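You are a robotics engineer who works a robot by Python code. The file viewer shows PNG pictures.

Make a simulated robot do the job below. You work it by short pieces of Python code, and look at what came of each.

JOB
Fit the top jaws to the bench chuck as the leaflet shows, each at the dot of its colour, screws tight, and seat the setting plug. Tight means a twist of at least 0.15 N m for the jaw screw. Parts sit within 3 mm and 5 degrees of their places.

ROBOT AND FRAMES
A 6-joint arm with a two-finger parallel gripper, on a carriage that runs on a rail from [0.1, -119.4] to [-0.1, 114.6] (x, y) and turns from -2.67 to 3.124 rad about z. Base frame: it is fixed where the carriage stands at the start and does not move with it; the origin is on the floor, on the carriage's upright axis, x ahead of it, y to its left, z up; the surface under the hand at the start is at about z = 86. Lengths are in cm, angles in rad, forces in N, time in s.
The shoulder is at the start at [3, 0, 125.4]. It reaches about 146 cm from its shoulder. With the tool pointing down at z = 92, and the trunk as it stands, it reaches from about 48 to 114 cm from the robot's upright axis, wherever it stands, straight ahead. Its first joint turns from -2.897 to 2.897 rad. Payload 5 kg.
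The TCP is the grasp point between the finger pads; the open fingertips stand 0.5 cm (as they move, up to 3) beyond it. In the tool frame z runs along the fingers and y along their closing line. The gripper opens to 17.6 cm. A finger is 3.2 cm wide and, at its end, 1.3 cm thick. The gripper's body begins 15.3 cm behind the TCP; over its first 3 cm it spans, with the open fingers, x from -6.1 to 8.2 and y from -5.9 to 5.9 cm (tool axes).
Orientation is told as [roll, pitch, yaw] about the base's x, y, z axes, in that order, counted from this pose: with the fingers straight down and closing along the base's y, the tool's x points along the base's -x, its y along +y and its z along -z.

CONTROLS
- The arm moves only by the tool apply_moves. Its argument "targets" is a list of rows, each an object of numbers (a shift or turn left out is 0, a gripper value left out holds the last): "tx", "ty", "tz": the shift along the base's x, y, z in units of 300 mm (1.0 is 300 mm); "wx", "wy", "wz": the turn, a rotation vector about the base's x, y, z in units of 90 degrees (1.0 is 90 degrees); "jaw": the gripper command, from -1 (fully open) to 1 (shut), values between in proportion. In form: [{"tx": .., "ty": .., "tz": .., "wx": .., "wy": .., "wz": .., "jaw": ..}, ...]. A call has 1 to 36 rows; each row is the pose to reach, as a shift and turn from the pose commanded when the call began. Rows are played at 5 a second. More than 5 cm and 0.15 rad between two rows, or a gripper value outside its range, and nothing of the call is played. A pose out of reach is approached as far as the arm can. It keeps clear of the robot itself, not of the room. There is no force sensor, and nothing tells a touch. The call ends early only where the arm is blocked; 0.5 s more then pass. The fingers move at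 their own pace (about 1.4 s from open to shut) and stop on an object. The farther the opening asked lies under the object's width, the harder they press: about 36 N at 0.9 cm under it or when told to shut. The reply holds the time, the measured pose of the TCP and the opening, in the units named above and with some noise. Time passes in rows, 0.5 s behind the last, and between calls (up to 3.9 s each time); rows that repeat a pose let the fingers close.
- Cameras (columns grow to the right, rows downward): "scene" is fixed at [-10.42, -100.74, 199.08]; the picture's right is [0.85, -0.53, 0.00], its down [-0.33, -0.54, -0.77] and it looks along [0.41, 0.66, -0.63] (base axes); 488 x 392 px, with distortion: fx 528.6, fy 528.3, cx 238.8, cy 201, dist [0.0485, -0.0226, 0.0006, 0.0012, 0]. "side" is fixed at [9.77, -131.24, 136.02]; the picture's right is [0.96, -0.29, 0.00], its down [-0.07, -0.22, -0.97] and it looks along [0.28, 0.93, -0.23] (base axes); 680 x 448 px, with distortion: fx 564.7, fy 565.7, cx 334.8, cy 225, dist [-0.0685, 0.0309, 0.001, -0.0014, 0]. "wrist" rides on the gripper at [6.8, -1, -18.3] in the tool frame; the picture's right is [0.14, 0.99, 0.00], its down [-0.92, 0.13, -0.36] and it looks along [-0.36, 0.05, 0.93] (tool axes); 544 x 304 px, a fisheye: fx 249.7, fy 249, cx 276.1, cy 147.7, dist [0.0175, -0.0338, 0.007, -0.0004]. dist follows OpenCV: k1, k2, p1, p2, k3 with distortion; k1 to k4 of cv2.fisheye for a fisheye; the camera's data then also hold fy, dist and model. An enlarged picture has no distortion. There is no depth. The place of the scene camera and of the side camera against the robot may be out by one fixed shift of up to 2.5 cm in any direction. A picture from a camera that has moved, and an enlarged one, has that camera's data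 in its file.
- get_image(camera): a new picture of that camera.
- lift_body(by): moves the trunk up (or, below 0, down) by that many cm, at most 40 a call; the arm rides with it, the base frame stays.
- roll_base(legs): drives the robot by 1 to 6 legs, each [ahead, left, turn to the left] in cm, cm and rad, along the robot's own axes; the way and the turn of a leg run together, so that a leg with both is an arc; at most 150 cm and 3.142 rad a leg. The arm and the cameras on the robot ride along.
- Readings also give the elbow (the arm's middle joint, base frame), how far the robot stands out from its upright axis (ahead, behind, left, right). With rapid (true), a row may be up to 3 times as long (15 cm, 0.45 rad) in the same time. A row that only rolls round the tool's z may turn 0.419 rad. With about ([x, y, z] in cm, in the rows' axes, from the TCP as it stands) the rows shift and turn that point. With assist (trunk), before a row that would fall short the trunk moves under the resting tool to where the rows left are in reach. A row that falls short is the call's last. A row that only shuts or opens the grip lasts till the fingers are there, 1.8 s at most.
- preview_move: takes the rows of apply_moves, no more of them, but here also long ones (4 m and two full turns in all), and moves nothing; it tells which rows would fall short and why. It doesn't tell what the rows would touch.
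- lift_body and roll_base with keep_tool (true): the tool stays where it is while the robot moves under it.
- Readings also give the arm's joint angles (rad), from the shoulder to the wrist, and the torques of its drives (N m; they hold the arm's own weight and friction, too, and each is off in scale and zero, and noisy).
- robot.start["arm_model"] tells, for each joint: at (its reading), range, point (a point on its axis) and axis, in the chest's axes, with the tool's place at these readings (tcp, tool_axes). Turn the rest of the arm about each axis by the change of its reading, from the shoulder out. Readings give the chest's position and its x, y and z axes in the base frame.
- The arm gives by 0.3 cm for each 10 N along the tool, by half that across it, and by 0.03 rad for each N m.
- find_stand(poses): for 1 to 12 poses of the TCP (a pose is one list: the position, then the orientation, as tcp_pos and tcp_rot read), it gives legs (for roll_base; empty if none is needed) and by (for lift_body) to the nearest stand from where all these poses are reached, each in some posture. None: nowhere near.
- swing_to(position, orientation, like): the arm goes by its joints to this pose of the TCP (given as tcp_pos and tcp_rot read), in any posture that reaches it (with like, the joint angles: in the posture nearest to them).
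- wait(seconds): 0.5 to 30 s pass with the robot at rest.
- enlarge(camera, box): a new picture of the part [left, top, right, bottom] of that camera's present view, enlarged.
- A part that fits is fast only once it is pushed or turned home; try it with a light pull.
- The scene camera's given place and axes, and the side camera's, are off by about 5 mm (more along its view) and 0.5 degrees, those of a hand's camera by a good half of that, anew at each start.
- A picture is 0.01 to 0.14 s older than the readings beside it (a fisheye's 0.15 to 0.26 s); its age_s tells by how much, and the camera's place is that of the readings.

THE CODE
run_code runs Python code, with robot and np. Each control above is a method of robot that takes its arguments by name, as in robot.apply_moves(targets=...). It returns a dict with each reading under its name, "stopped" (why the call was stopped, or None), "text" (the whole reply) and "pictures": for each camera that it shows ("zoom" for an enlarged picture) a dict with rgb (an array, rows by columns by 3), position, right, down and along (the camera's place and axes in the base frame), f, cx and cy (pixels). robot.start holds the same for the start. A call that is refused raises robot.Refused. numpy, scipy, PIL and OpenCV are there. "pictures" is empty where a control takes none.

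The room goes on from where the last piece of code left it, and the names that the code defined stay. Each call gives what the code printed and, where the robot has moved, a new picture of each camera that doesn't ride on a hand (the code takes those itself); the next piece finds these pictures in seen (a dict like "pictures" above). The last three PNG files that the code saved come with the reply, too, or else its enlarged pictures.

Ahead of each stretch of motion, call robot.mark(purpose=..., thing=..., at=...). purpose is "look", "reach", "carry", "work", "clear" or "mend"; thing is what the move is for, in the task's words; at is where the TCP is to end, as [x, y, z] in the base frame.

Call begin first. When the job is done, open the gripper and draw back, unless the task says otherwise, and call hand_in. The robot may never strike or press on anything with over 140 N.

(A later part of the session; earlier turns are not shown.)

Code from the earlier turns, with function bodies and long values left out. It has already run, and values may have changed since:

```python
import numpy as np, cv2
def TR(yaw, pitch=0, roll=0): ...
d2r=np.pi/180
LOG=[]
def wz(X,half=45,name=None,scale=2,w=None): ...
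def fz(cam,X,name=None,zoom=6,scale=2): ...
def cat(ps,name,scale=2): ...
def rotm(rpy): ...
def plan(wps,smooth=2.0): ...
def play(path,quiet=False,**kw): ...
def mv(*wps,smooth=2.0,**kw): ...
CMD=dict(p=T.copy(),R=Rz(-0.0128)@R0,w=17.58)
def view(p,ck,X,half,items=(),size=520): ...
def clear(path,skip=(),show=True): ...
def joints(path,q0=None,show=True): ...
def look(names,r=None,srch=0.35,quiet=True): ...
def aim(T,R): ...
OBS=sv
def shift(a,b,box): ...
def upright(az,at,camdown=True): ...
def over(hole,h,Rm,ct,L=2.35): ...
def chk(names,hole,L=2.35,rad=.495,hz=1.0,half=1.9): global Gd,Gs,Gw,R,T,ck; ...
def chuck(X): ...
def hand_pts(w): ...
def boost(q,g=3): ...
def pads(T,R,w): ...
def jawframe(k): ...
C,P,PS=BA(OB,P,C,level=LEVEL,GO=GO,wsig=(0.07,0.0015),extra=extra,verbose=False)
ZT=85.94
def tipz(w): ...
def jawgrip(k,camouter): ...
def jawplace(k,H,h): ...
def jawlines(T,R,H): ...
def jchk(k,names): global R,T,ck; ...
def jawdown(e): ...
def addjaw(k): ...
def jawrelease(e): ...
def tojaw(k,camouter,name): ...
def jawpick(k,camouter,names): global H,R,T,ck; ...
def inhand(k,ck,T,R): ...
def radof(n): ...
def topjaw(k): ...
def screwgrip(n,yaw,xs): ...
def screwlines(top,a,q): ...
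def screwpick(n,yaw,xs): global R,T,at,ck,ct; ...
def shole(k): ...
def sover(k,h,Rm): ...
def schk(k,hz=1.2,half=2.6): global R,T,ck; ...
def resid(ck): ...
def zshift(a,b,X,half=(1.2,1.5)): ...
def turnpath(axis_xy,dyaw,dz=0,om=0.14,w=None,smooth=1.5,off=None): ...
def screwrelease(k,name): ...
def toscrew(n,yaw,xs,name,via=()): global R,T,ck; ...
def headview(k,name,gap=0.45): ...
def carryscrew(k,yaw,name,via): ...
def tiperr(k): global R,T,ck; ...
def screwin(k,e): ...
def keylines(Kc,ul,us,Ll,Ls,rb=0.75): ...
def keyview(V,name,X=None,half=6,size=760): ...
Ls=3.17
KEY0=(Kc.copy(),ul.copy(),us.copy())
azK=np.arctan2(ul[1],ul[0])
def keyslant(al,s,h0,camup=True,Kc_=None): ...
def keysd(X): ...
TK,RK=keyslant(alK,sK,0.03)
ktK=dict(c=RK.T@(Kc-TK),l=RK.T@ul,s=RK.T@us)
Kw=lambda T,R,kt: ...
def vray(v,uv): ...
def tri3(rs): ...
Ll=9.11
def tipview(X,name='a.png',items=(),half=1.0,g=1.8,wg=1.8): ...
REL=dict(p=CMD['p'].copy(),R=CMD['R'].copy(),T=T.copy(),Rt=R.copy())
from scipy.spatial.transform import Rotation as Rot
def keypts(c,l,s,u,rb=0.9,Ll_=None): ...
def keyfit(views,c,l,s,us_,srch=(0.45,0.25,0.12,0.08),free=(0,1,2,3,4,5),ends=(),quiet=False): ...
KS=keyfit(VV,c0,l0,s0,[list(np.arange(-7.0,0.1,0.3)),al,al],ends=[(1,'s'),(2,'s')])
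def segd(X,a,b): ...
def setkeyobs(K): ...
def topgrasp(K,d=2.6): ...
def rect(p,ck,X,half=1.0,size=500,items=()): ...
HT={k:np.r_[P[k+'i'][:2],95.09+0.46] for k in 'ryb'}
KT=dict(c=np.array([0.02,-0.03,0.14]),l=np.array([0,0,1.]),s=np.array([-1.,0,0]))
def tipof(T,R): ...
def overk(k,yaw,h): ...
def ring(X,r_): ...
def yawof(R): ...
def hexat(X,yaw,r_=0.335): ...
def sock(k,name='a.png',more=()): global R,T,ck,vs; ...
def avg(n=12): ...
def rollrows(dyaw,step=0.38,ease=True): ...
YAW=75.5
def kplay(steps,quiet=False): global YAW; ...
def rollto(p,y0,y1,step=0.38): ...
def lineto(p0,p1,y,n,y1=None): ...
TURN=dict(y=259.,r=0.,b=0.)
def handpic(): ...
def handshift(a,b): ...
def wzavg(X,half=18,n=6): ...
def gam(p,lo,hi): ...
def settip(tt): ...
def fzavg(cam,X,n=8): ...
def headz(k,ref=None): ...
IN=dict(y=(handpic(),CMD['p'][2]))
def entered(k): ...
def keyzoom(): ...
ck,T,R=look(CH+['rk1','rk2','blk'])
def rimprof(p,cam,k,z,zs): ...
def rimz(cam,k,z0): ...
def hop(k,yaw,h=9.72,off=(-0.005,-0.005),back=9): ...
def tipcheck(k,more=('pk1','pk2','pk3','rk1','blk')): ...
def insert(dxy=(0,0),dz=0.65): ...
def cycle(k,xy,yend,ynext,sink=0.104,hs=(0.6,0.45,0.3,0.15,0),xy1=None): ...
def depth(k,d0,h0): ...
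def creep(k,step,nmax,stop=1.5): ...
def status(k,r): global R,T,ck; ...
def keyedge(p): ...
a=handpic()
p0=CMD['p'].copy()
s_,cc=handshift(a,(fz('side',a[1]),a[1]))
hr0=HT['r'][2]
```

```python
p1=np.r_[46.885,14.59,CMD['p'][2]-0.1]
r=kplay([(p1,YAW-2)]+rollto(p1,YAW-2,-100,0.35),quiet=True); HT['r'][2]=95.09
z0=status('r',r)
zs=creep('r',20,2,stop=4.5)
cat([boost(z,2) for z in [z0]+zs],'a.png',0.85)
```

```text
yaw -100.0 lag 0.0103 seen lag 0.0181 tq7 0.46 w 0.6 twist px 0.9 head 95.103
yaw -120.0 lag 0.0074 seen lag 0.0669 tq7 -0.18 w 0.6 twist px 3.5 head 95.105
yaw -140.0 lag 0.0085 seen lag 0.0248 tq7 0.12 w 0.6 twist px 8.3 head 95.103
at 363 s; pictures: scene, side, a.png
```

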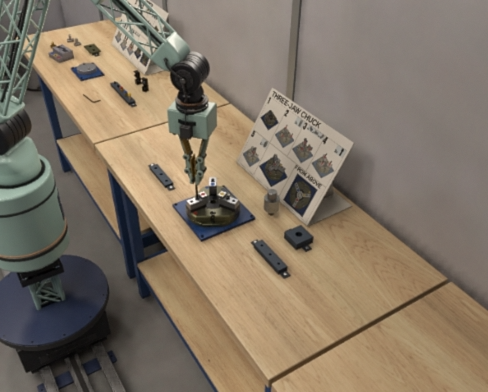

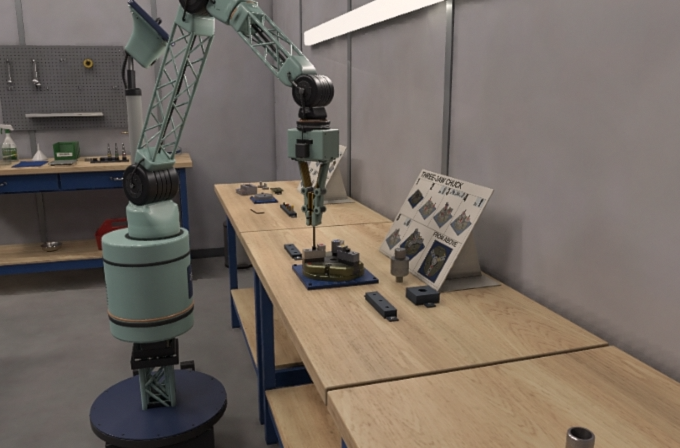

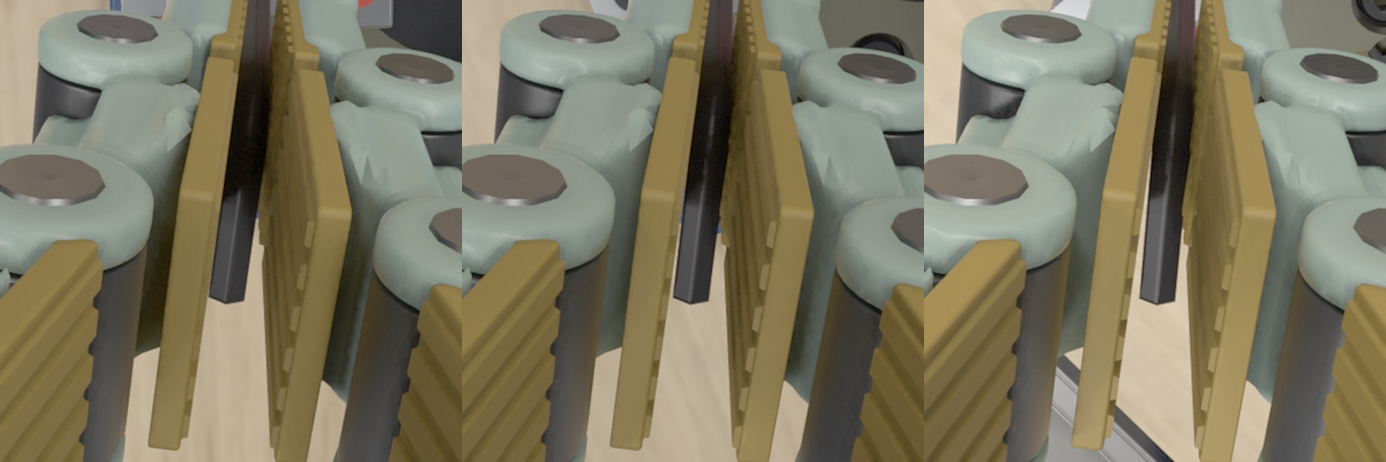

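```python
un=[r_['joint torques'][6] for r_ in LOG if 'yaw' in r_ and (r_['yaw']>70 or r_['yaw']<-175)]
al_=[r_['joint torques'][6] for r_ in LOG if 'yaw' not in r_]
print('unloaded with key',len(un),np.mean(un).round(3),np.std(un).round(3),'earlier',len(al_),np.mean(al_).round(3),np.std(al_).round(3))
tq=[];lg=[]
for i in range(8):
    r=robot.wait(seconds=0.5); tq.append(r['joint torques'][6]); lg.append(Rot.from_matrix(rotm(r['tcp_rot'])@CMD['R'].T).as_rotvec()[2])
print(tq,np.mean(tq).round(3),'lag',np.mean(lg).round(4),np.std(lg).round(4))
z=status('r',r)
```

```text
unloaded with key 35 0.041 0.138 earlier 94 0.03 0.147
[0.28, 0.28, 0.32, 0.22, 0.3, 0.55, 0.11, 0.34] 0.3 lag -0.0033 0.0007
yaw -140.0 lag -0.0035 seen lag -0.0016 tq7 0.34 w 0.6 twist px 8.3 head 95.103
at 368 s; pictures: scene, side, 1942_zoom.png, 1943_zoom.png, 1944_zoom.png
```

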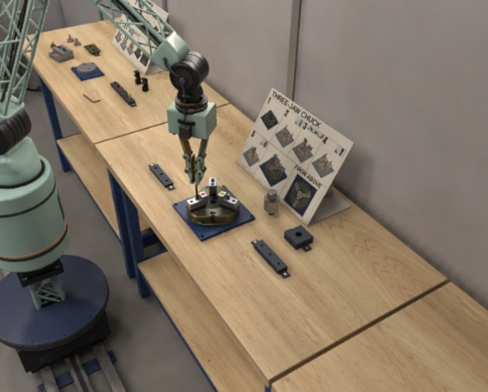

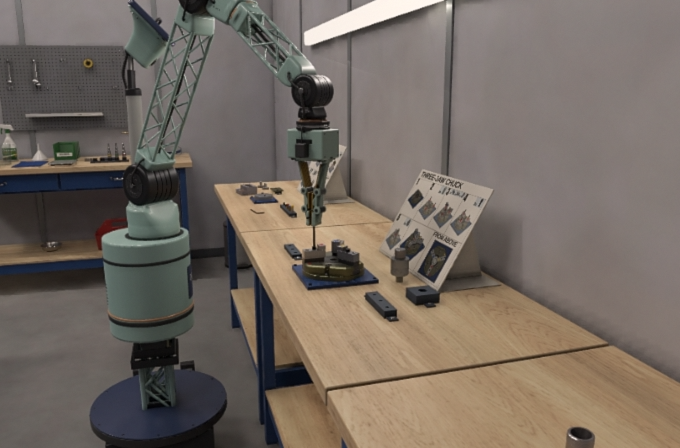

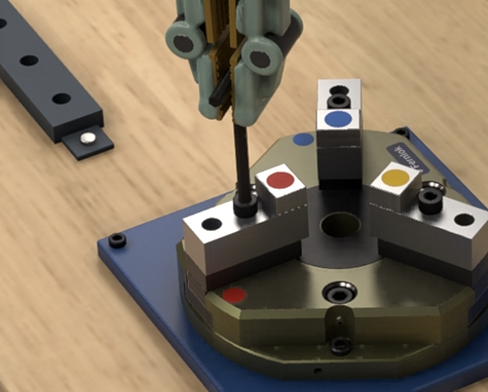

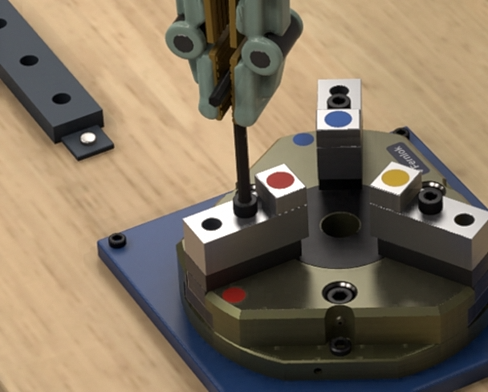

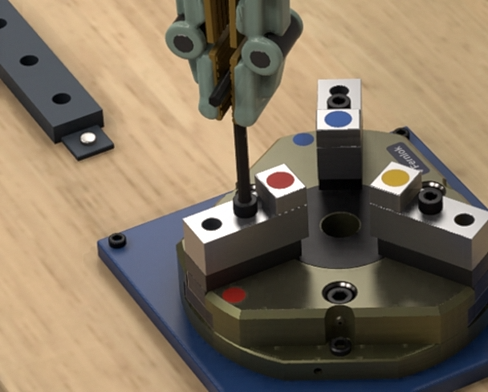

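```python
tq1=list(tq)
zs=creep('r',20,1,stop=20); tq=[LOG[-1]['joint torques'][6]]
for i in range(8):
    r=robot.wait(seconds=0.5); tq.append(r['joint torques'][6])
print(tq,np.mean(tq).round(3))
z=status('r',r); cat([boost(z,2)],'a.png',1)
```

```text
yaw -160.0 lag -0.0015 seen lag 0.0154 tq7 0.36 w 0.63 twist px 10.8 head 95.103
[0.36, 0.24, 0.38, 0.51, 0.45, 0.17, 0.43, 0.29, 0.18] 0.334
yaw -160.0 lag -0.0015 seen lag -0.0005 tq7 0.18 w 0.63 twist px 10.5 head 95.103
at 372 s; pictures: scene, side, a.png
```

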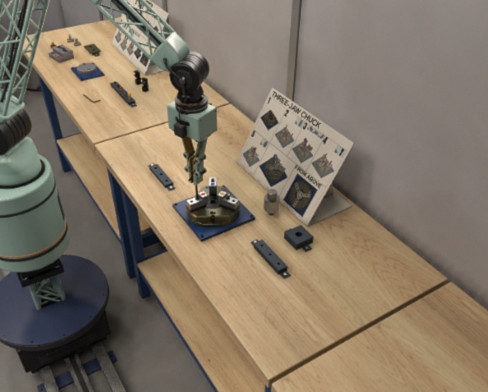

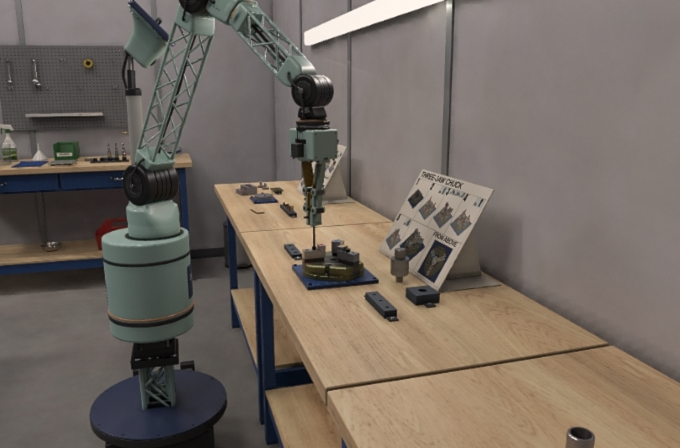

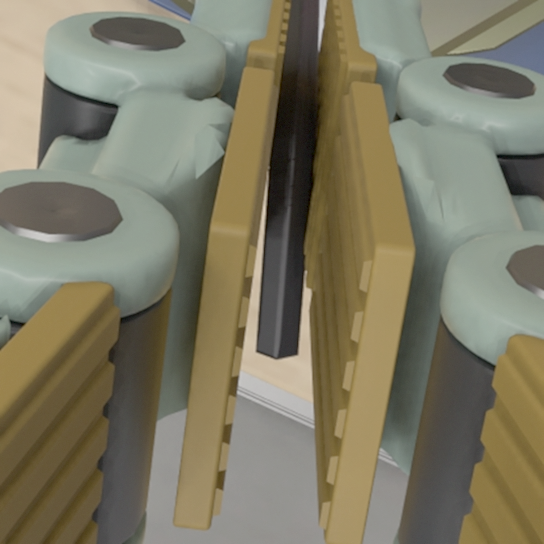

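```python
tp=KT['c']+KT['l']*Ll
Rr=TR(d2r*-9); Tr_=P['rk1']+[0,0,0.3]-Rr@tp+[0.035,0.015,0.1]; print(Tr_)
p0=CMD['p'].copy()
pre=[(p0,TR(d2r*(YAW+5)),0),(p0+[0,0,0.15],TR(d2r*(YAW+10)),0),(p0+[0,0,0.8],TR(d2r*(YAW+10)),0)]
sv=dict(CMD); CMD.update(p=pre[-1][0],R=pre[-1][1])
wps=[dict(p=p0+[0.2,-0.5,2.6],R=TR(d2r*-135),v=1.5,om=0.145),dict(p=np.array([53,-2,106.0]),R=TR(d2r*-70),v=3,om=0.145),dict(p=Tr_+[0,0,2.5],R=Rr,v=3,om=0.145),dict(p=Tr_,v=0.8),dict(n=1)]
path=pre+plan(wps,1.5); CMD.update(sv); print(len(path)); clear(path); joints(path)
tips=np.array([tipof(p,R_) for p,R_,w_ in path]); print(tips.round(1)[::2])
print([ (n,round(float(min(np.min(f(t[None])) for t in tips[4:])),2)) for n,f in OBS.items()])
```

```text
[56.493 -7.992 97.561]
26
Traceback (most recent call last):
  File "code145", line 8, in <module>
    path=pre+plan(wps,1.5); CMD.update(sv); print(len(path)); clear(path); joints(path)
                                                              ~~~~~^^^^^^
  File "code27", line 54, in <lambda>
    OBS['plate']=lambda X:sd_box(X,np.array([cc[0],cc[1],ZT+.6]),np.array([10.2,10.2,.6]))
                                             ~~^^^
TypeError: 'float' object is not subscriptable
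at 372 s; pictures: none, as the robot has not moved
```

```python
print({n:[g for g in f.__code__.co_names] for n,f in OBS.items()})
cc=P['c'].copy()
clear(path); joints(path)
tips=np.array([tipof(p,R_) for p,R_,w_ in path]); print(tips.round(1)[::2])
print([ (n,round(float(min(np.min(f(t[None])) for t in tips[4:])),2)) for n,f in OBS.items()])
```

```text
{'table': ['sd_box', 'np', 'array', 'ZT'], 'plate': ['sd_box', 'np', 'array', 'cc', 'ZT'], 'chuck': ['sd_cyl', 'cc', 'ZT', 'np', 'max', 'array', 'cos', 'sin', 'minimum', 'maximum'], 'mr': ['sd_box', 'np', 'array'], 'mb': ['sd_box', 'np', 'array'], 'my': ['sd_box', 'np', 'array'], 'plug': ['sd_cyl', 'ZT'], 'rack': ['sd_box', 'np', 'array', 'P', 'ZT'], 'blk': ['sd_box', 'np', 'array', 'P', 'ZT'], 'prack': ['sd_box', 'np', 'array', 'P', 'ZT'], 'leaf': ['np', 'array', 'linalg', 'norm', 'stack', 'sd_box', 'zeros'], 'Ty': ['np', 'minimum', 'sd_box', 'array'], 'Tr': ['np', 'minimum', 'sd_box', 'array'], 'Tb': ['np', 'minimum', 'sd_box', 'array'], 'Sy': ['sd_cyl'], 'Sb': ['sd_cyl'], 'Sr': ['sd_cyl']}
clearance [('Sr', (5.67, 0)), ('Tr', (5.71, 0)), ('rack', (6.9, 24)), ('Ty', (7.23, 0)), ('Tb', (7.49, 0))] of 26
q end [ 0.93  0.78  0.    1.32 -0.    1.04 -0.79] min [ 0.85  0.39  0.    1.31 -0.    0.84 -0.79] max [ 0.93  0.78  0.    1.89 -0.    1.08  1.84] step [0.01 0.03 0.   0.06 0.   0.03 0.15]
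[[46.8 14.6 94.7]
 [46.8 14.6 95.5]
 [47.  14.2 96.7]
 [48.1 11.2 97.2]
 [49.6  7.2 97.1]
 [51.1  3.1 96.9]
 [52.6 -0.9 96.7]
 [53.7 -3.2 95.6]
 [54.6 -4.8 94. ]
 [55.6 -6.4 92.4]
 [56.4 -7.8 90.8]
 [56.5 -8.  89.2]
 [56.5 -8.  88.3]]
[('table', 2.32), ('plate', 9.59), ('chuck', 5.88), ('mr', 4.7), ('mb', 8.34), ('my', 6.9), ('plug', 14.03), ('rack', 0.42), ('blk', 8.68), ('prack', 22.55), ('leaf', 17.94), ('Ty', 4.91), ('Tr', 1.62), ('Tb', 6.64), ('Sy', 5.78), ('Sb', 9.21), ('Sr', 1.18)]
at 372 s; pictures: none, as the robot has not moved
```

```python
robot.mark(purpose='carry',thing='hex key back',at=[56.49,-8.0,95.8])
r=play(path); YAW=-9.
RK_=['rk2','rk3','blk','Tyo','Tyd','Frd','Tro','Trd']
def rackcheck():
    global ck,T,R
    ck,T,R=look(RK_); tip=tipof(T,R); print('tip-hole',(tip-P['rk1']).round(3))
    X=P['rk1']; pw=wzavg(X,n=2); it=[hexat(tip,yawof(R),0.345),(X,0.42)]
    cat([view(boost(pw,2.5),ck,X,1.1,it,600),view(boost(fz('side',X),2),'side',X,1.1,it,600),view(boost(fz('scene',X),2),'scene',X,1.1,it,600)],'a.png',1)
rackcheck()
```

```text
t 378.0 stop None cmd [56.49 -7.99 97.56] err [ 0.03  0.01 -0.04] [-0.002 -0.002  0.   ] w 0.6 q [ 0.93  0.78  0.    1.33  0.    1.04 -0.79] tq [-2.98, -65.29, 1.56, -18.87, 0.48, -0.09, 0.08]
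used ['rk2', 'rk3', 'blk', 'Tyo', 'Tyd', 'Frd', 'Tro', 'Trd']
w112 n 8 rms 0.47 T [56.509 -7.971 97.426] off [ 0.016  0.021 -0.135] [-0.002 -0.001 -0.003] sd [0.007 0.013 0.009]
tip-hole [0.061 0.015 0.265]
at 378 s; pictures: scene, side, a.png
```

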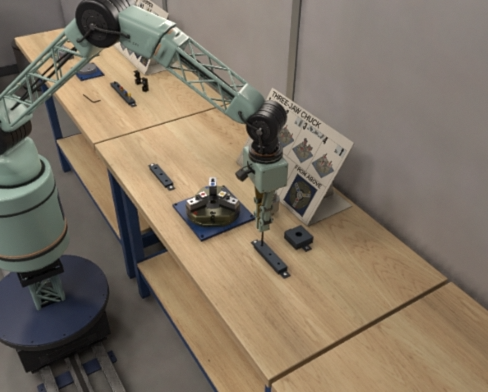

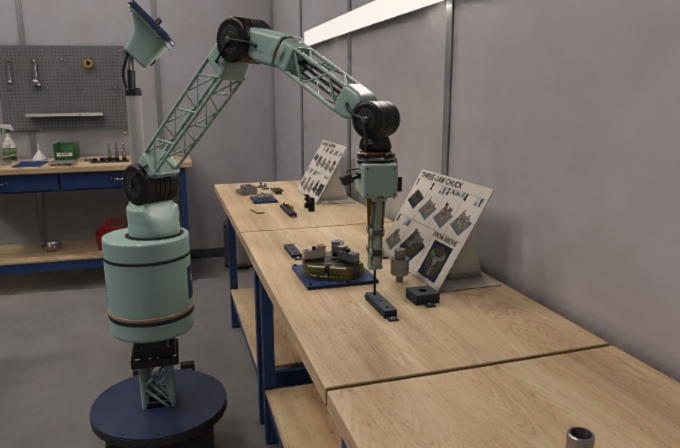

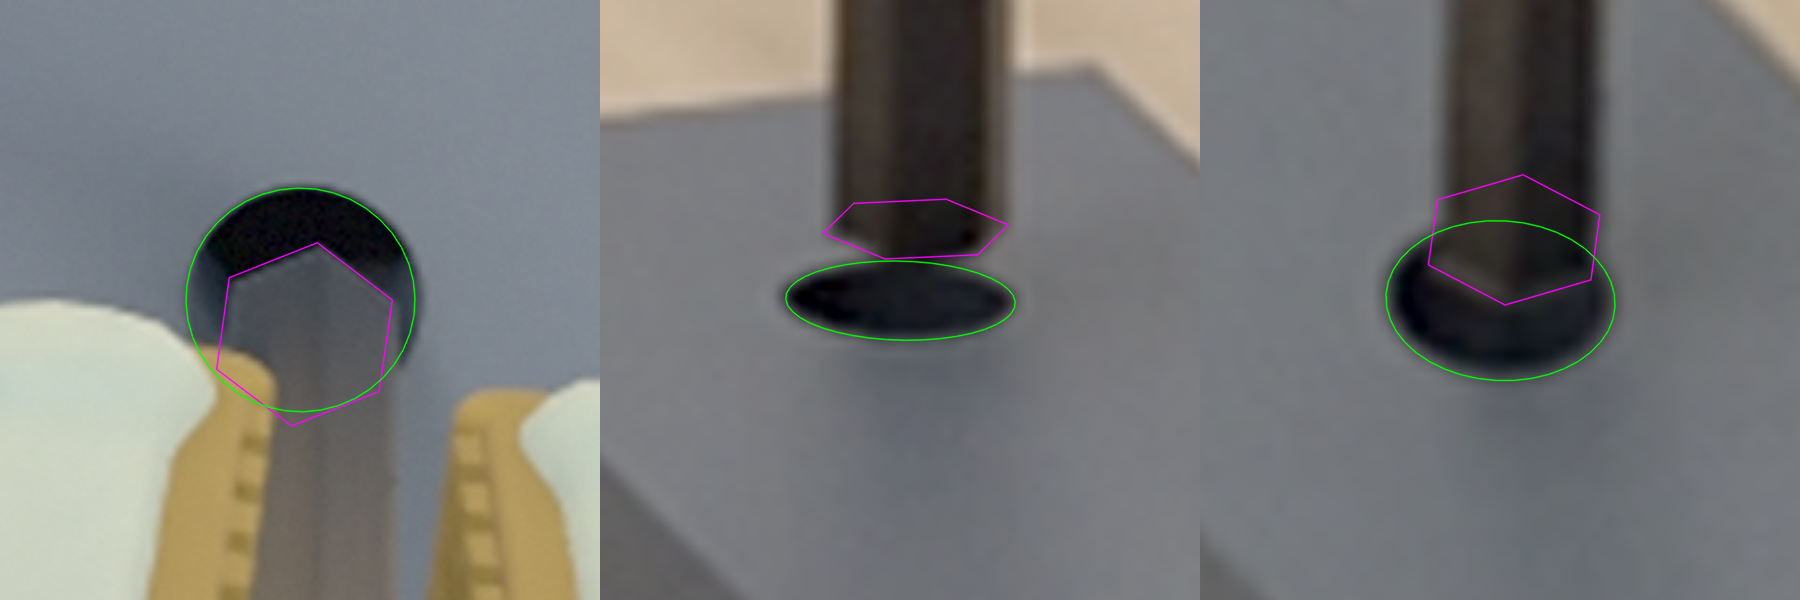

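```python
p0=CMD['p'].copy()
kplay([(p0+[-0.055,-0.01,-0.12],YAW),(p0+[-0.055,-0.01,-0.3],YAW),(p0+[-0.055,-0.01,-0.48],YAW),(p0+[-0.055,-0.01,-0.66],YAW)])
ck,T,R=look(RK_); dep=P['rk1'][2]-tipof(T,R)[2]; print('depth',dep)
if dep>0.2:
    kplay(lineto(CMD['p'],p0+[-0.055,-0.01,-1.68],YAW,3))
rackcheck()
```

```text
t 379.1 stop None cmd [56.44 -8.   96.9 ] -9.0 err [-0.14  0.12 -0.15] [-0.    -0.002 -0.002] w 0.6 q7 -0.787 tq [-1.61, -67.05, 1.99, -20.72, 0.31, 0.22, 0.03]
used ['rk2', 'rk3', 'blk', 'Tyo', 'Tyd', 'Frd', 'Tro', 'Trd']
w113 n 8 rms 0.55 T [56.424 -7.93  96.832] off [-0.014  0.072 -0.069] [-0.001  0.001 -0.003] sd [0.007 0.012 0.009]
depth 0.3288879905300206
t 380.1 stop None cmd [56.44 -8.   95.88] -9.0 err [ 0.   -0.09 -0.28] [-0.    -0.002  0.   ] w 0.6 q7 -0.789 tq [-3.53, -68.44, 1.32, -19.24, 0.69, 0.18, 0.09]
used ['rk2', 'rk3', 'blk', 'Tyo', 'Tyd', 'Frd', 'Tro', 'Trd']
w114 n 8 rms 0.41 T [56.446 -7.966 95.707] off [ 0.008  0.036 -0.174] [-0.001  0.    -0.003] sd [0.006 0.011 0.009]
tip-hole [-0.014  0.036 -1.454]
at 380 s; pictures: scene, side, a.png
```

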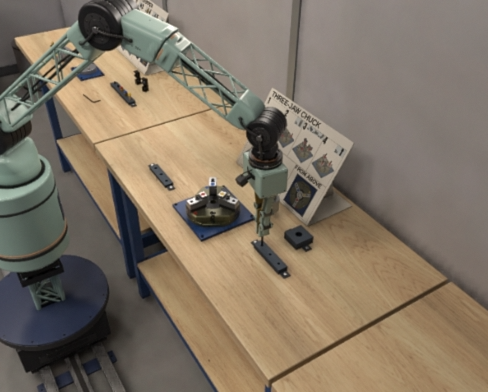

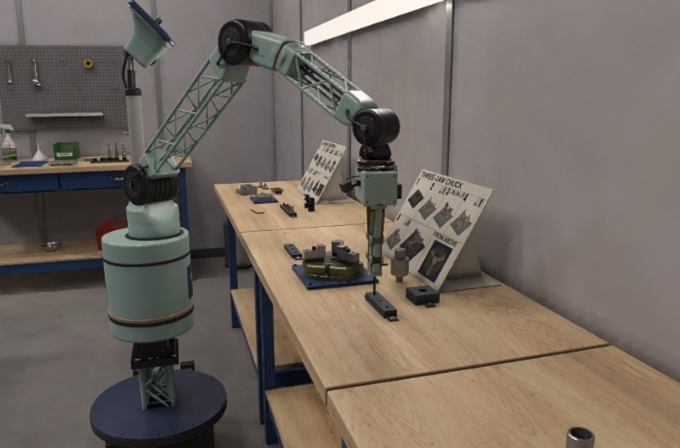

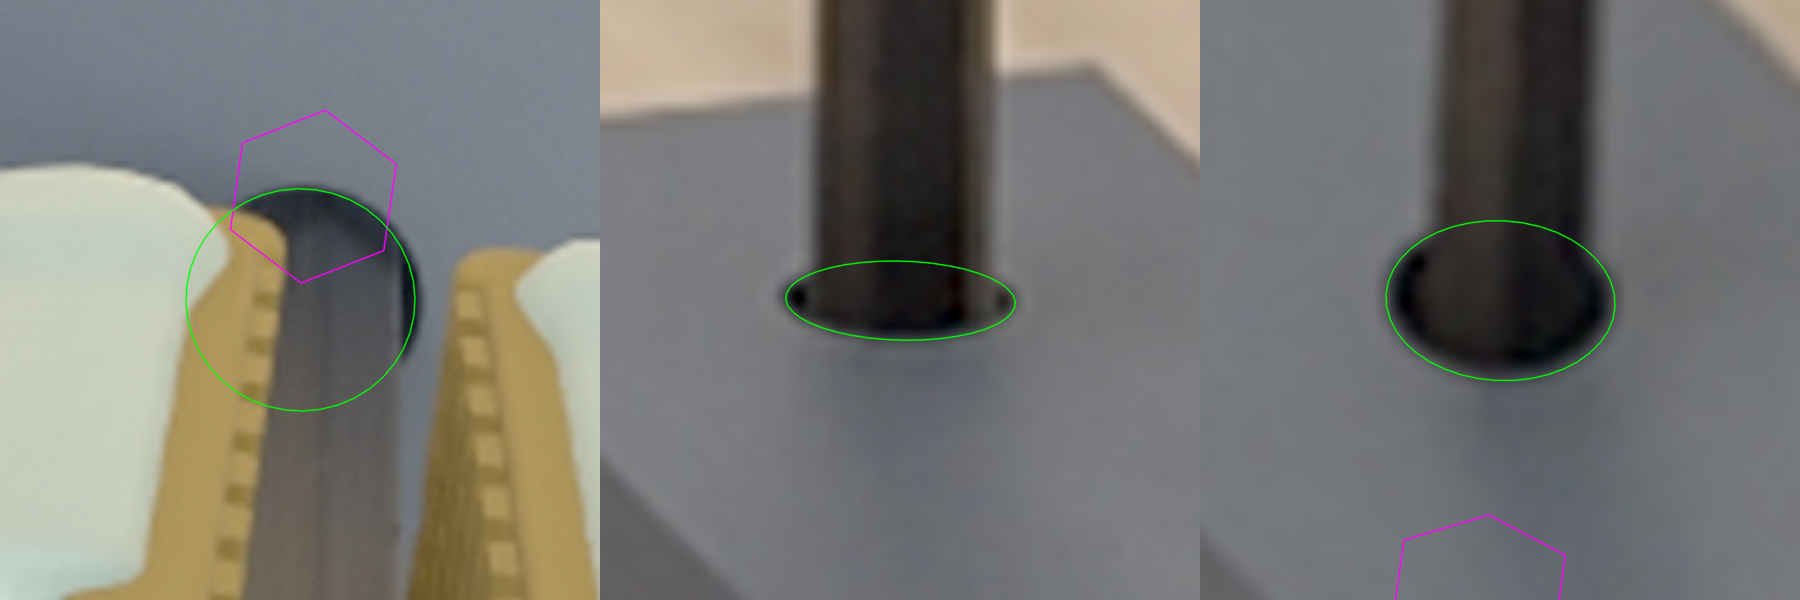

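```python
def fit_tool(K,kt):
    F=lambda l,s:np.stack([l,s,np.cross(l,s)],1)
    R=F(K[1],K[2])@F(kt['l'],kt['s']).T; return K[0]-R@kt['c'],R
setkeyobs(KS); TS,RS=fit_tool(KS,ktK); print(TS,RS)
Tp=TS-RS[:,2]*3.2
Rm=(Rot.from_matrix(CMD['R'])*Rot.from_rotvec(0.5*(Rot.from_matrix(CMD['R']).inv()*Rot.from_matrix(RS)).as_rotvec())).as_matrix()
wps=[dict(w=2.4,n=2),dict(p=CMD['p']+[0.1,0,4.8],v=1.6),dict(p=np.array([57.6,-3.5,101.3]),R=Rm,v=2.5,om=0.14),dict(p=Tp-RS[:,2]*2+[0,0,0.8],R=RS,v=2.5,om=0.14,w=2.2),dict(p=Tp,v=0.9),dict(n=1)]
path=plan(wps,1.5); print(len(path)); clear(path[6:]); clear(path,skip=('key',)); joints(path)
```

```text
[57.549 -5.313 92.954] [[ 0.043  0.981 -0.191]
 [ 0.719 -0.163 -0.676]
 [-0.694 -0.109 -0.712]]
23
clearance [('key', (1.85, 15)), ('plug', (3.94, 16)), ('rack', (4.41, 16)), ('Ty', (5.54, 16)), ('Tb', (5.54, 15))] of 17
clearance [('plug', (3.94, 22)), ('rack', (4.41, 22)), ('Ty', (5.54, 22)), ('Tb', (5.54, 21)), ('table', (5.91, 21))] of 23
q end [ 0.64  0.71  0.    1.79 -1.24  0.76  2.04] min [ 0.63  0.58  0.    1.31 -1.24  0.53 -0.79] max [ 0.93  0.79  0.    1.81 -0.    1.07  2.04] step [0.03 0.04 0.   0.08 0.18 0.11 0.31]
at 380 s; pictures: none, as the robot has not moved
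```

```python
clear([(TS,RS,2.2)],skip=('key',)); clear([(TS,RS,0.7)],skip=('key',)); clear([(REL['T'],REL['Rt'],2.6)],skip=('key',))
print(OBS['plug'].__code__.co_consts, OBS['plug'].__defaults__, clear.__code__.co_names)
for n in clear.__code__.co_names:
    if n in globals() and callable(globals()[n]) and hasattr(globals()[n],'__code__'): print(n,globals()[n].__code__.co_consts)
```

```text
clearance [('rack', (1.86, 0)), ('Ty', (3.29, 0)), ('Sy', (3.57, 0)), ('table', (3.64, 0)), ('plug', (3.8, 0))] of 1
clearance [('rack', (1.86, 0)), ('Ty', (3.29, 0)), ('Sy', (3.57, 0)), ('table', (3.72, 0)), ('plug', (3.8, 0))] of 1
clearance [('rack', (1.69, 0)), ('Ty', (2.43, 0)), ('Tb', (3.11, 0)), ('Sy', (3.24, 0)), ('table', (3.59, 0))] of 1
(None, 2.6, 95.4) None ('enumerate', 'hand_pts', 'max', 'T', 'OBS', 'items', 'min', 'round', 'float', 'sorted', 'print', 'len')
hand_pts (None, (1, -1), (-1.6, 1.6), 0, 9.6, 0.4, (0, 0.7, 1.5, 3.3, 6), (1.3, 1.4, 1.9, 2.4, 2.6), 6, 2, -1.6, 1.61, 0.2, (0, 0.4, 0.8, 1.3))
at 380 s; pictures: none, as the robot has not moved
```

```python
robot.mark(purpose='clear',thing='hex key',at=[float(x) for x in CMD['p']+[0.1,0,4.8]])
n0=6
r=play(path[:n0])
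X=P['rk1']+[0.5,0,3.7]; ps=boost(fz('side',X),1.5); pc=boost(fz('scene',X),1.5)
al=list(np.arange(-7.2,3.05,0.3))
K2=keyfit([(ps,'side'),(pc,'scene')],*KS,[al,list(np.arange(-7.2,-1.5,0.3))],ends=[(0,'s')])
print(K2,path[n0-1][0])
cat([view(p,k,X,5.5,keylines(*K2,Ll,Ls,0.9),700) for p,k in((ps,'side'),(pc,'scene'))],'a.png',0.9)
```

```text
t 381.8 stop None cmd [ 56.58  -7.8  100.45] err [ 0.09  0.03 -0.16] [-0.    -0.002 -0.002] w 2.35 q [ 0.93  0.74  0.    1.32 -0.    1.05 -0.75] tq [-1.87, -64.18, 1.54, -23.16, 0.34, -0.07, -0.2]
n [68, 38] rms [0.017, 0.007] mean 0.002 dx [-0.015  0.086 -0.011 -0.01  -0.     0.054]
(array([57.341, -8.026, 95.411]), array([-0.108, -0.003, -0.994]), array([ 0.988, -0.111, -0.107])) [ 56.58   -7.802 100.451]
at 382 s; pictures: scene, side, a.png
```

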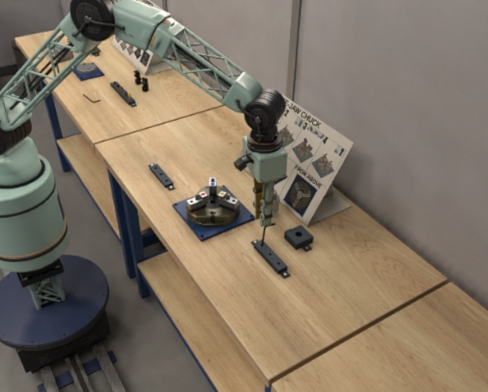

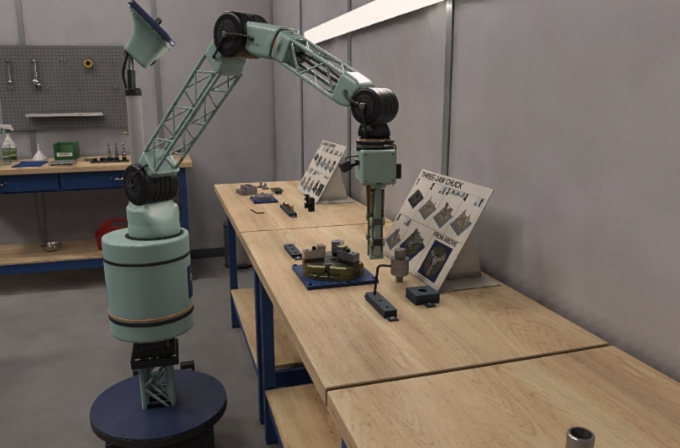

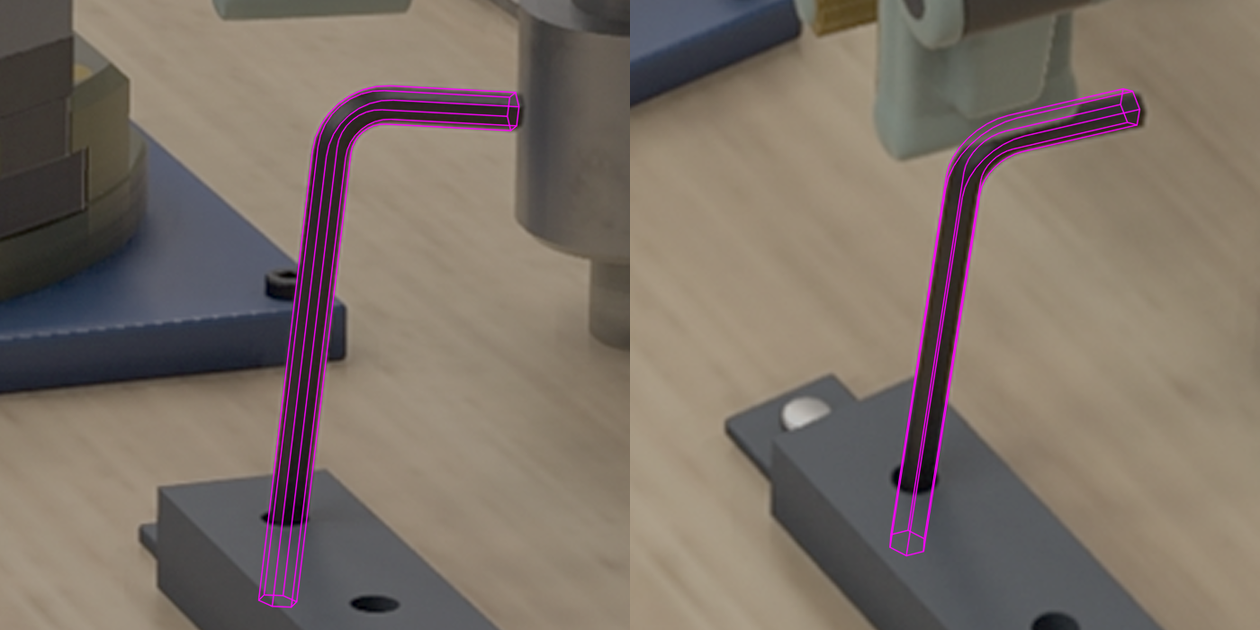

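```python
robot.mark(purpose='reach',thing='hex key',at=[float(x) for x in TS])
r=play(path[n0:])
ck,T,R=look(['rk1','rk2','rk3','blk'])
pw=wz(X,half=70); ps=boost(fz('side',X),1.5); pc=boost(fz('scene',X),1.5); VV=[(pw,ck),(ps,'side'),(pc,'scene')]
K2=keyfit(VV,*KS,[list(np.arange(-7.0,-0.5,0.3)),al,al],ends=[(1,'s'),(2,'s')],srch=(0.25,0.12,0.08))
print(K2)
cat([view(p,k,X,5.5,keylines(*K2,Ll,Ls,0.9)+pads(T,R,2.2),700) for p,k in VV],'a.png',0.9)
print('key in tool',R.T@(K2[0]-T),R.T@K2[1],R.T@K2[2])
```

```text
t 385.4 stop None cmd [58.16 -3.15 95.23] err [-0.02  0.04 -0.14] [-0.003 -0.    -0.003] w 2.15 q [ 0.64  0.71  0.    1.79 -1.25  0.76  2.05] tq [-2.17, -60.26, 1.44, -17.93, -0.78, 1.47, -0.07]
used ['rk1', 'rk2', 'rk3', 'blk']
w115 n 4 rms 0.47 T [58.19  -3.148 95.108] off [ 0.028  0.002 -0.124] [-0.002 -0.001 -0.002] sd [0.014 0.015 0.014]
n [43, 63, 70] rms [0.017, 0.026, 0.026] mean 0.004 dx [-0.028  0.055  0.009 -0.002 -0.007  0.021]
(array([57.328, -8.058, 95.431]), array([-0.101,  0.009, -0.995]), array([ 0.985, -0.143, -0.101]))
key in tool [-3.785 -0.067  3.259] [0.694 0.006 0.72 ] [ 0.012  1.    -0.021]
at 385 s; pictures: scene, side, a.png
```

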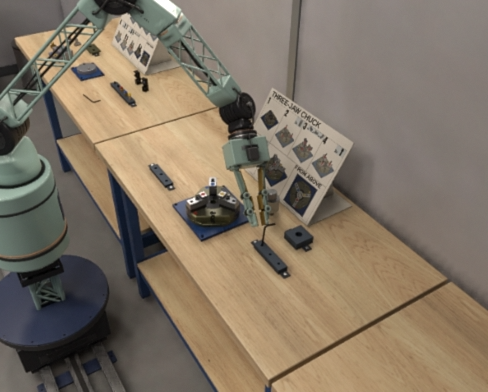

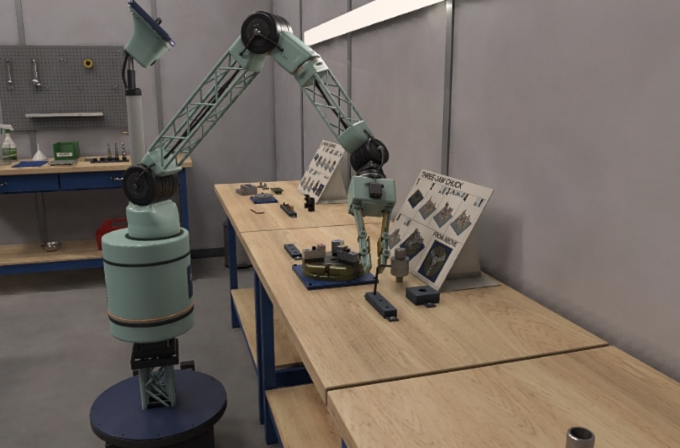

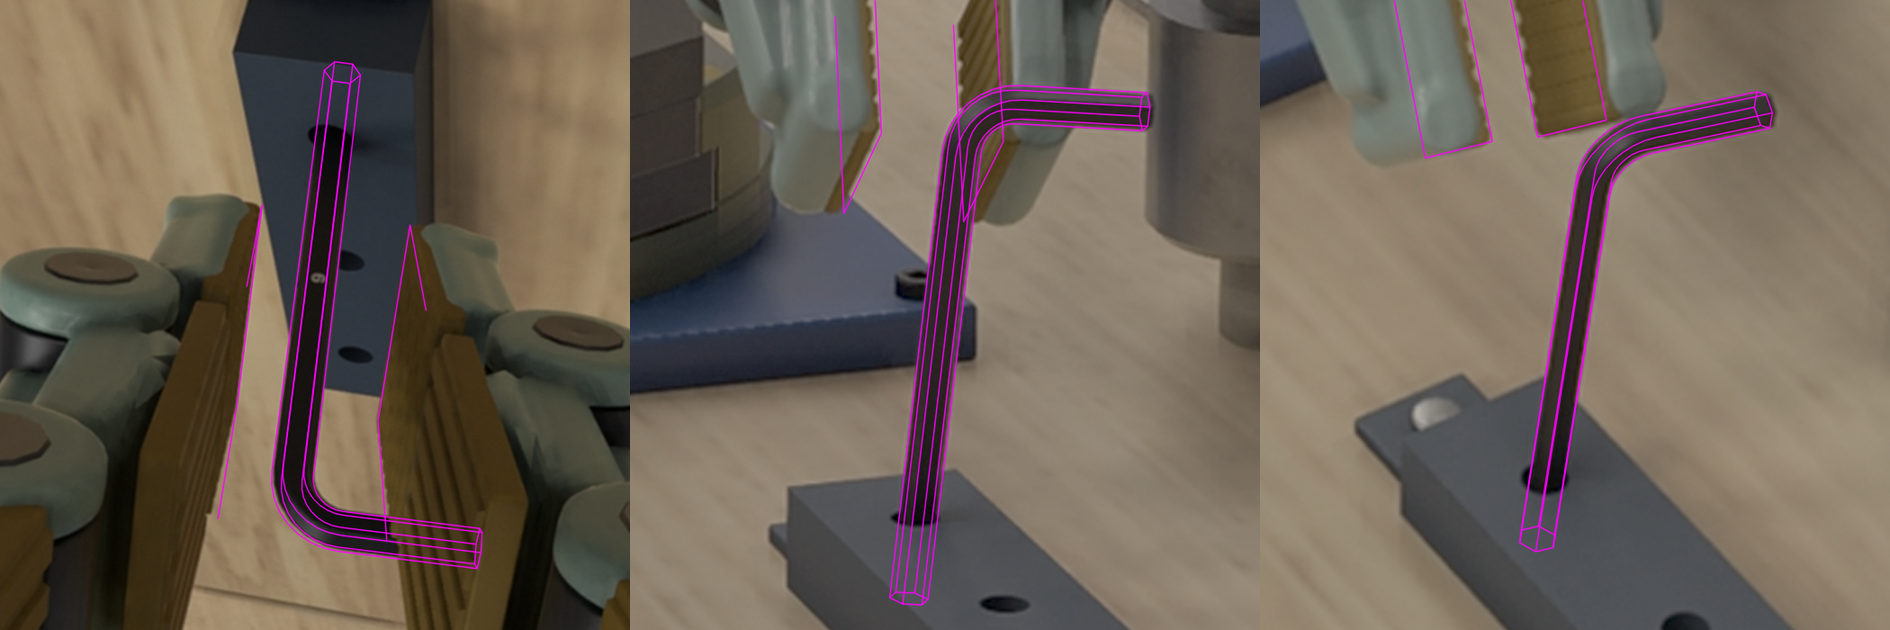

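```python
ktS=dict(c=ktK['c']+[0.03,-0.04,-0.03],l=ktK['l'],s=ktK['s'])
TS,RS=fit_tool(K2,ktS); a=aim(TS,RS)
r=mv(dict(p=a['p']-RS[:,2]*0.5,R=a['R'],v=1.2,w=1.8),dict(p=a['p'],v=0.4,w=1.5),dict(w=0,n=1),dict(n=2),smooth=0.6)
ck,T,R=look(['rk1','rk2','rk3','blk'])
pw=wz(X,half=70); ps=boost(fz('side',X),1.5); pc=boost(fz('scene',X),1.5); VV=[(pw,ck),(ps,'side'),(pc,'scene')]
K3=keyfit(VV,*K2,[list(np.arange(-7.2,-6.2,0.2)),al,al],ends=[(1,'s'),(2,'s')],srch=(0.15,0.1,0.08))
cat([view(p,k,X,5.5,keylines(*K3,Ll,Ls,0.9)+pads(T,R,0.7),700) for p,k in VV],'a.png',0.9)
ktS2=dict(c=R.T@(K3[0]-T),l=R.T@K3[1],s=R.T@K3[2]); print(ktS2)
n_=np.cross(ktS2['l'],ktS2['s']); print('pad corner beyond the centre line',abs((np.array([-1.58,0,2.82])-ktS2['c'])@n_))
```

```text
t 387.9 stop None cmd [57.48 -5.31 93.08] err [ 0.03  0.06 -0.14] [ 0.002 -0.003  0.001] w 0.73 q [ 0.67  0.74  0.    1.79 -1.32  0.72  2.08] tq [-1.49, -62.04, 2.22, -18.37, -1.02, 1.83, -0.1]
used ['rk1', 'blk']
w116 n 2 rms 0.12 T [57.472 -5.362 92.939] off [-0.012 -0.052 -0.139] [-0.001 -0.003  0.   ] sd [0.014 0.023 0.017]
n [8, 58, 62] rms [0.011, 0.034, 0.019] mean 0.001 dx [-0.04  -0.078  0.023 -0.    -0.003 -0.013]
{'c': array([-3.747, -0.043,  0.128]), 'l': array([0.695, 0.001, 0.719]), 's': array([-0.012,  1.   ,  0.01 ])}
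pad corner beyond the centre line 0.3118437571692961
at 388 s; pictures: scene, side, a.png
```

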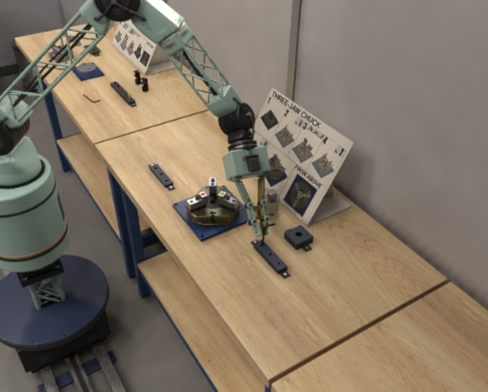

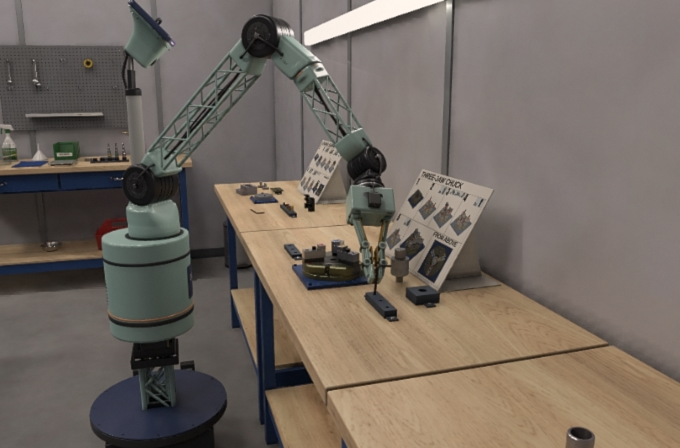

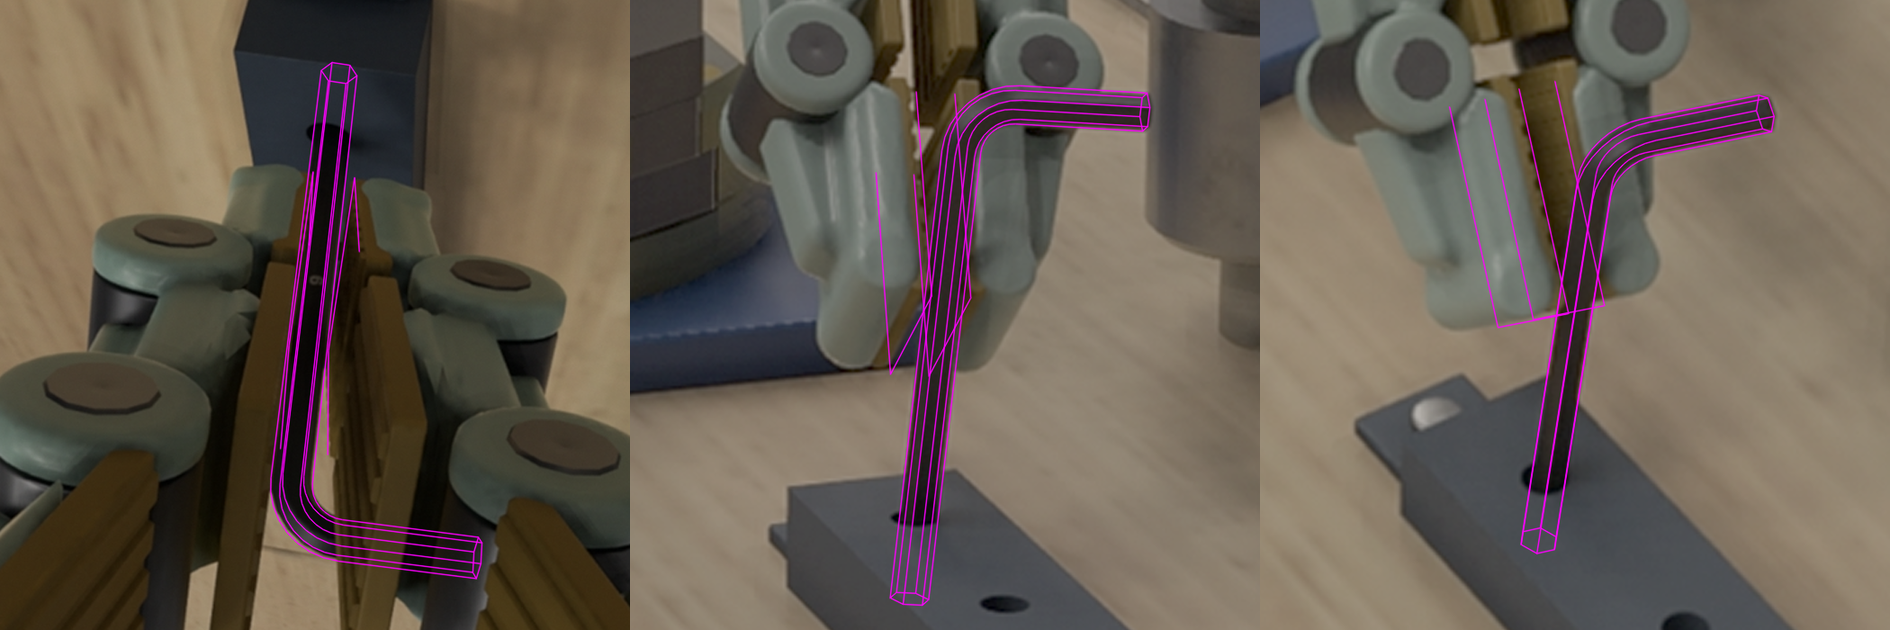

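```python
OBS.pop('key',None)
KH=(np.r_[KEY0[0][:2],ZT+0.31],KEY0[1],KEY0[2]); ktS2['s']=np.array([0,1.,0]); ktS2['l']=np.array([0.695,0,0.719])/np.hypot(0.695,0.719)
TL,RL=fit_tool(KH,ktS2); print(TL,TK,RL@RK.T)
wps=[dict(p=CMD['p']-K3[1]*2.4,v=0.8),dict(p=CMD['p']-K3[1]*5,v=2),dict(p=TK+[4,0,13],R=TR(azK-np.pi,0),v=3,om=0.14),dict(p=TL+[0,0,4.5],R=RL,v=3,om=0.14),dict(p=TL+[0,0,1.0],v=1.2),dict(n=1)]
path=plan(wps,1.6); print(len(path)); clear(path); joints(path)
ends_=np.array([[Kw(p,R_,ktS2)[0]+Kw(p,R_,ktS2)[1]*u_ for u_ in(0,4,Ll)]+[Kw(p,R_,ktS2)[0]+Kw(p,R_,ktS2)[2]*Ls] for p,R_,w_ in path])
cl={n:round(float(min(np.min(f(t)) for t in ends_[3:])),2) for n,f in OBS.items()}; print(cl)
if min(v for n,v in cl.items())>0.7:
    robot.mark(purpose='carry',thing='hex key back',at=[float(x) for x in TL])
    r=play(path)
    ck,T,R=look(['rk1','rk2','rk3','blk','Frd','Fyd','Tro','Trd','Tyo','Tyd'])
    Kn=Kw(T,R,ktS2); X=Kn[0]+Kn[1]*4; print(Kn)
    cat([view(wz(X,half=75),ck,X,6,keylines(*Kn,Ll,Ls,0.9),700),view(boost(fz('side',X),1.5),'side',X,5,keylines(*Kn,Ll,Ls,0.9),700)],'a.png',1)
```

```text
[44.902 -7.408 89.033] [44.853 -7.444 89.065] [[ 1. -0.  0.]
 [-0.  1.  0.]
 [-0. -0.  1.]]
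22
clearance [('table', (0.98, 20)), ('rack', (2.24, 0)), ('Ty', (3.64, 0)), ('Sy', (3.91, 0)), ('Tb', (4.25, 0))] of 22
q end [1.18 1.14 0.   0.91 0.38 1.81 0.48] min [ 0.67  0.63  0.    0.9  -1.31  0.68  0.48] max [1.18 1.14 0.   1.79 0.38 1.84 2.07] step [0.06 0.08 0.   0.09 0.26 0.14 0.27]
{'table': 1.31, 'plate': 5.28, 'chuck': 7.92, 'mr': 14.38, 'mb': 19.75, 'my': 12.1, 'plug': 12.84, 'rack': 1.4, 'blk': 8.58, 'prack': 35.5, 'leaf': 17.75, 'Ty': 12.08, 'Tr': 14.45, 'Tb': 19.31, 'Sy': 13.78, 'Sb': 22.09, 'Sr': 15.38}
t 392.6 stop None cmd [44.9  -7.41 90.03] err [ 0.15  0.06 -0.03] [0.001 0.001 0.002] w 0.73 q [1.18 1.14 0.   0.9  0.38 1.81 0.48] tq [-2.77, -77.6, 2.24, -19.88, 1.51, 2.33, 0.08]
used ['rk1', 'rk2', 'rk3', 'blk', 'Frd', 'Tyo']
w117 n 6 rms 0.42 T [45.1   -7.477 89.915] off [ 0.198 -0.07  -0.118] [0.004 0.001 0.002] sd [0.007 0.007 0.015]
(array([44.681, -9.945, 87.123]), array([0.148, 0.989, 0.004]), array([ 0.989, -0.148, -0.002]))
at 393 s; pictures: scene, side, a.png
```

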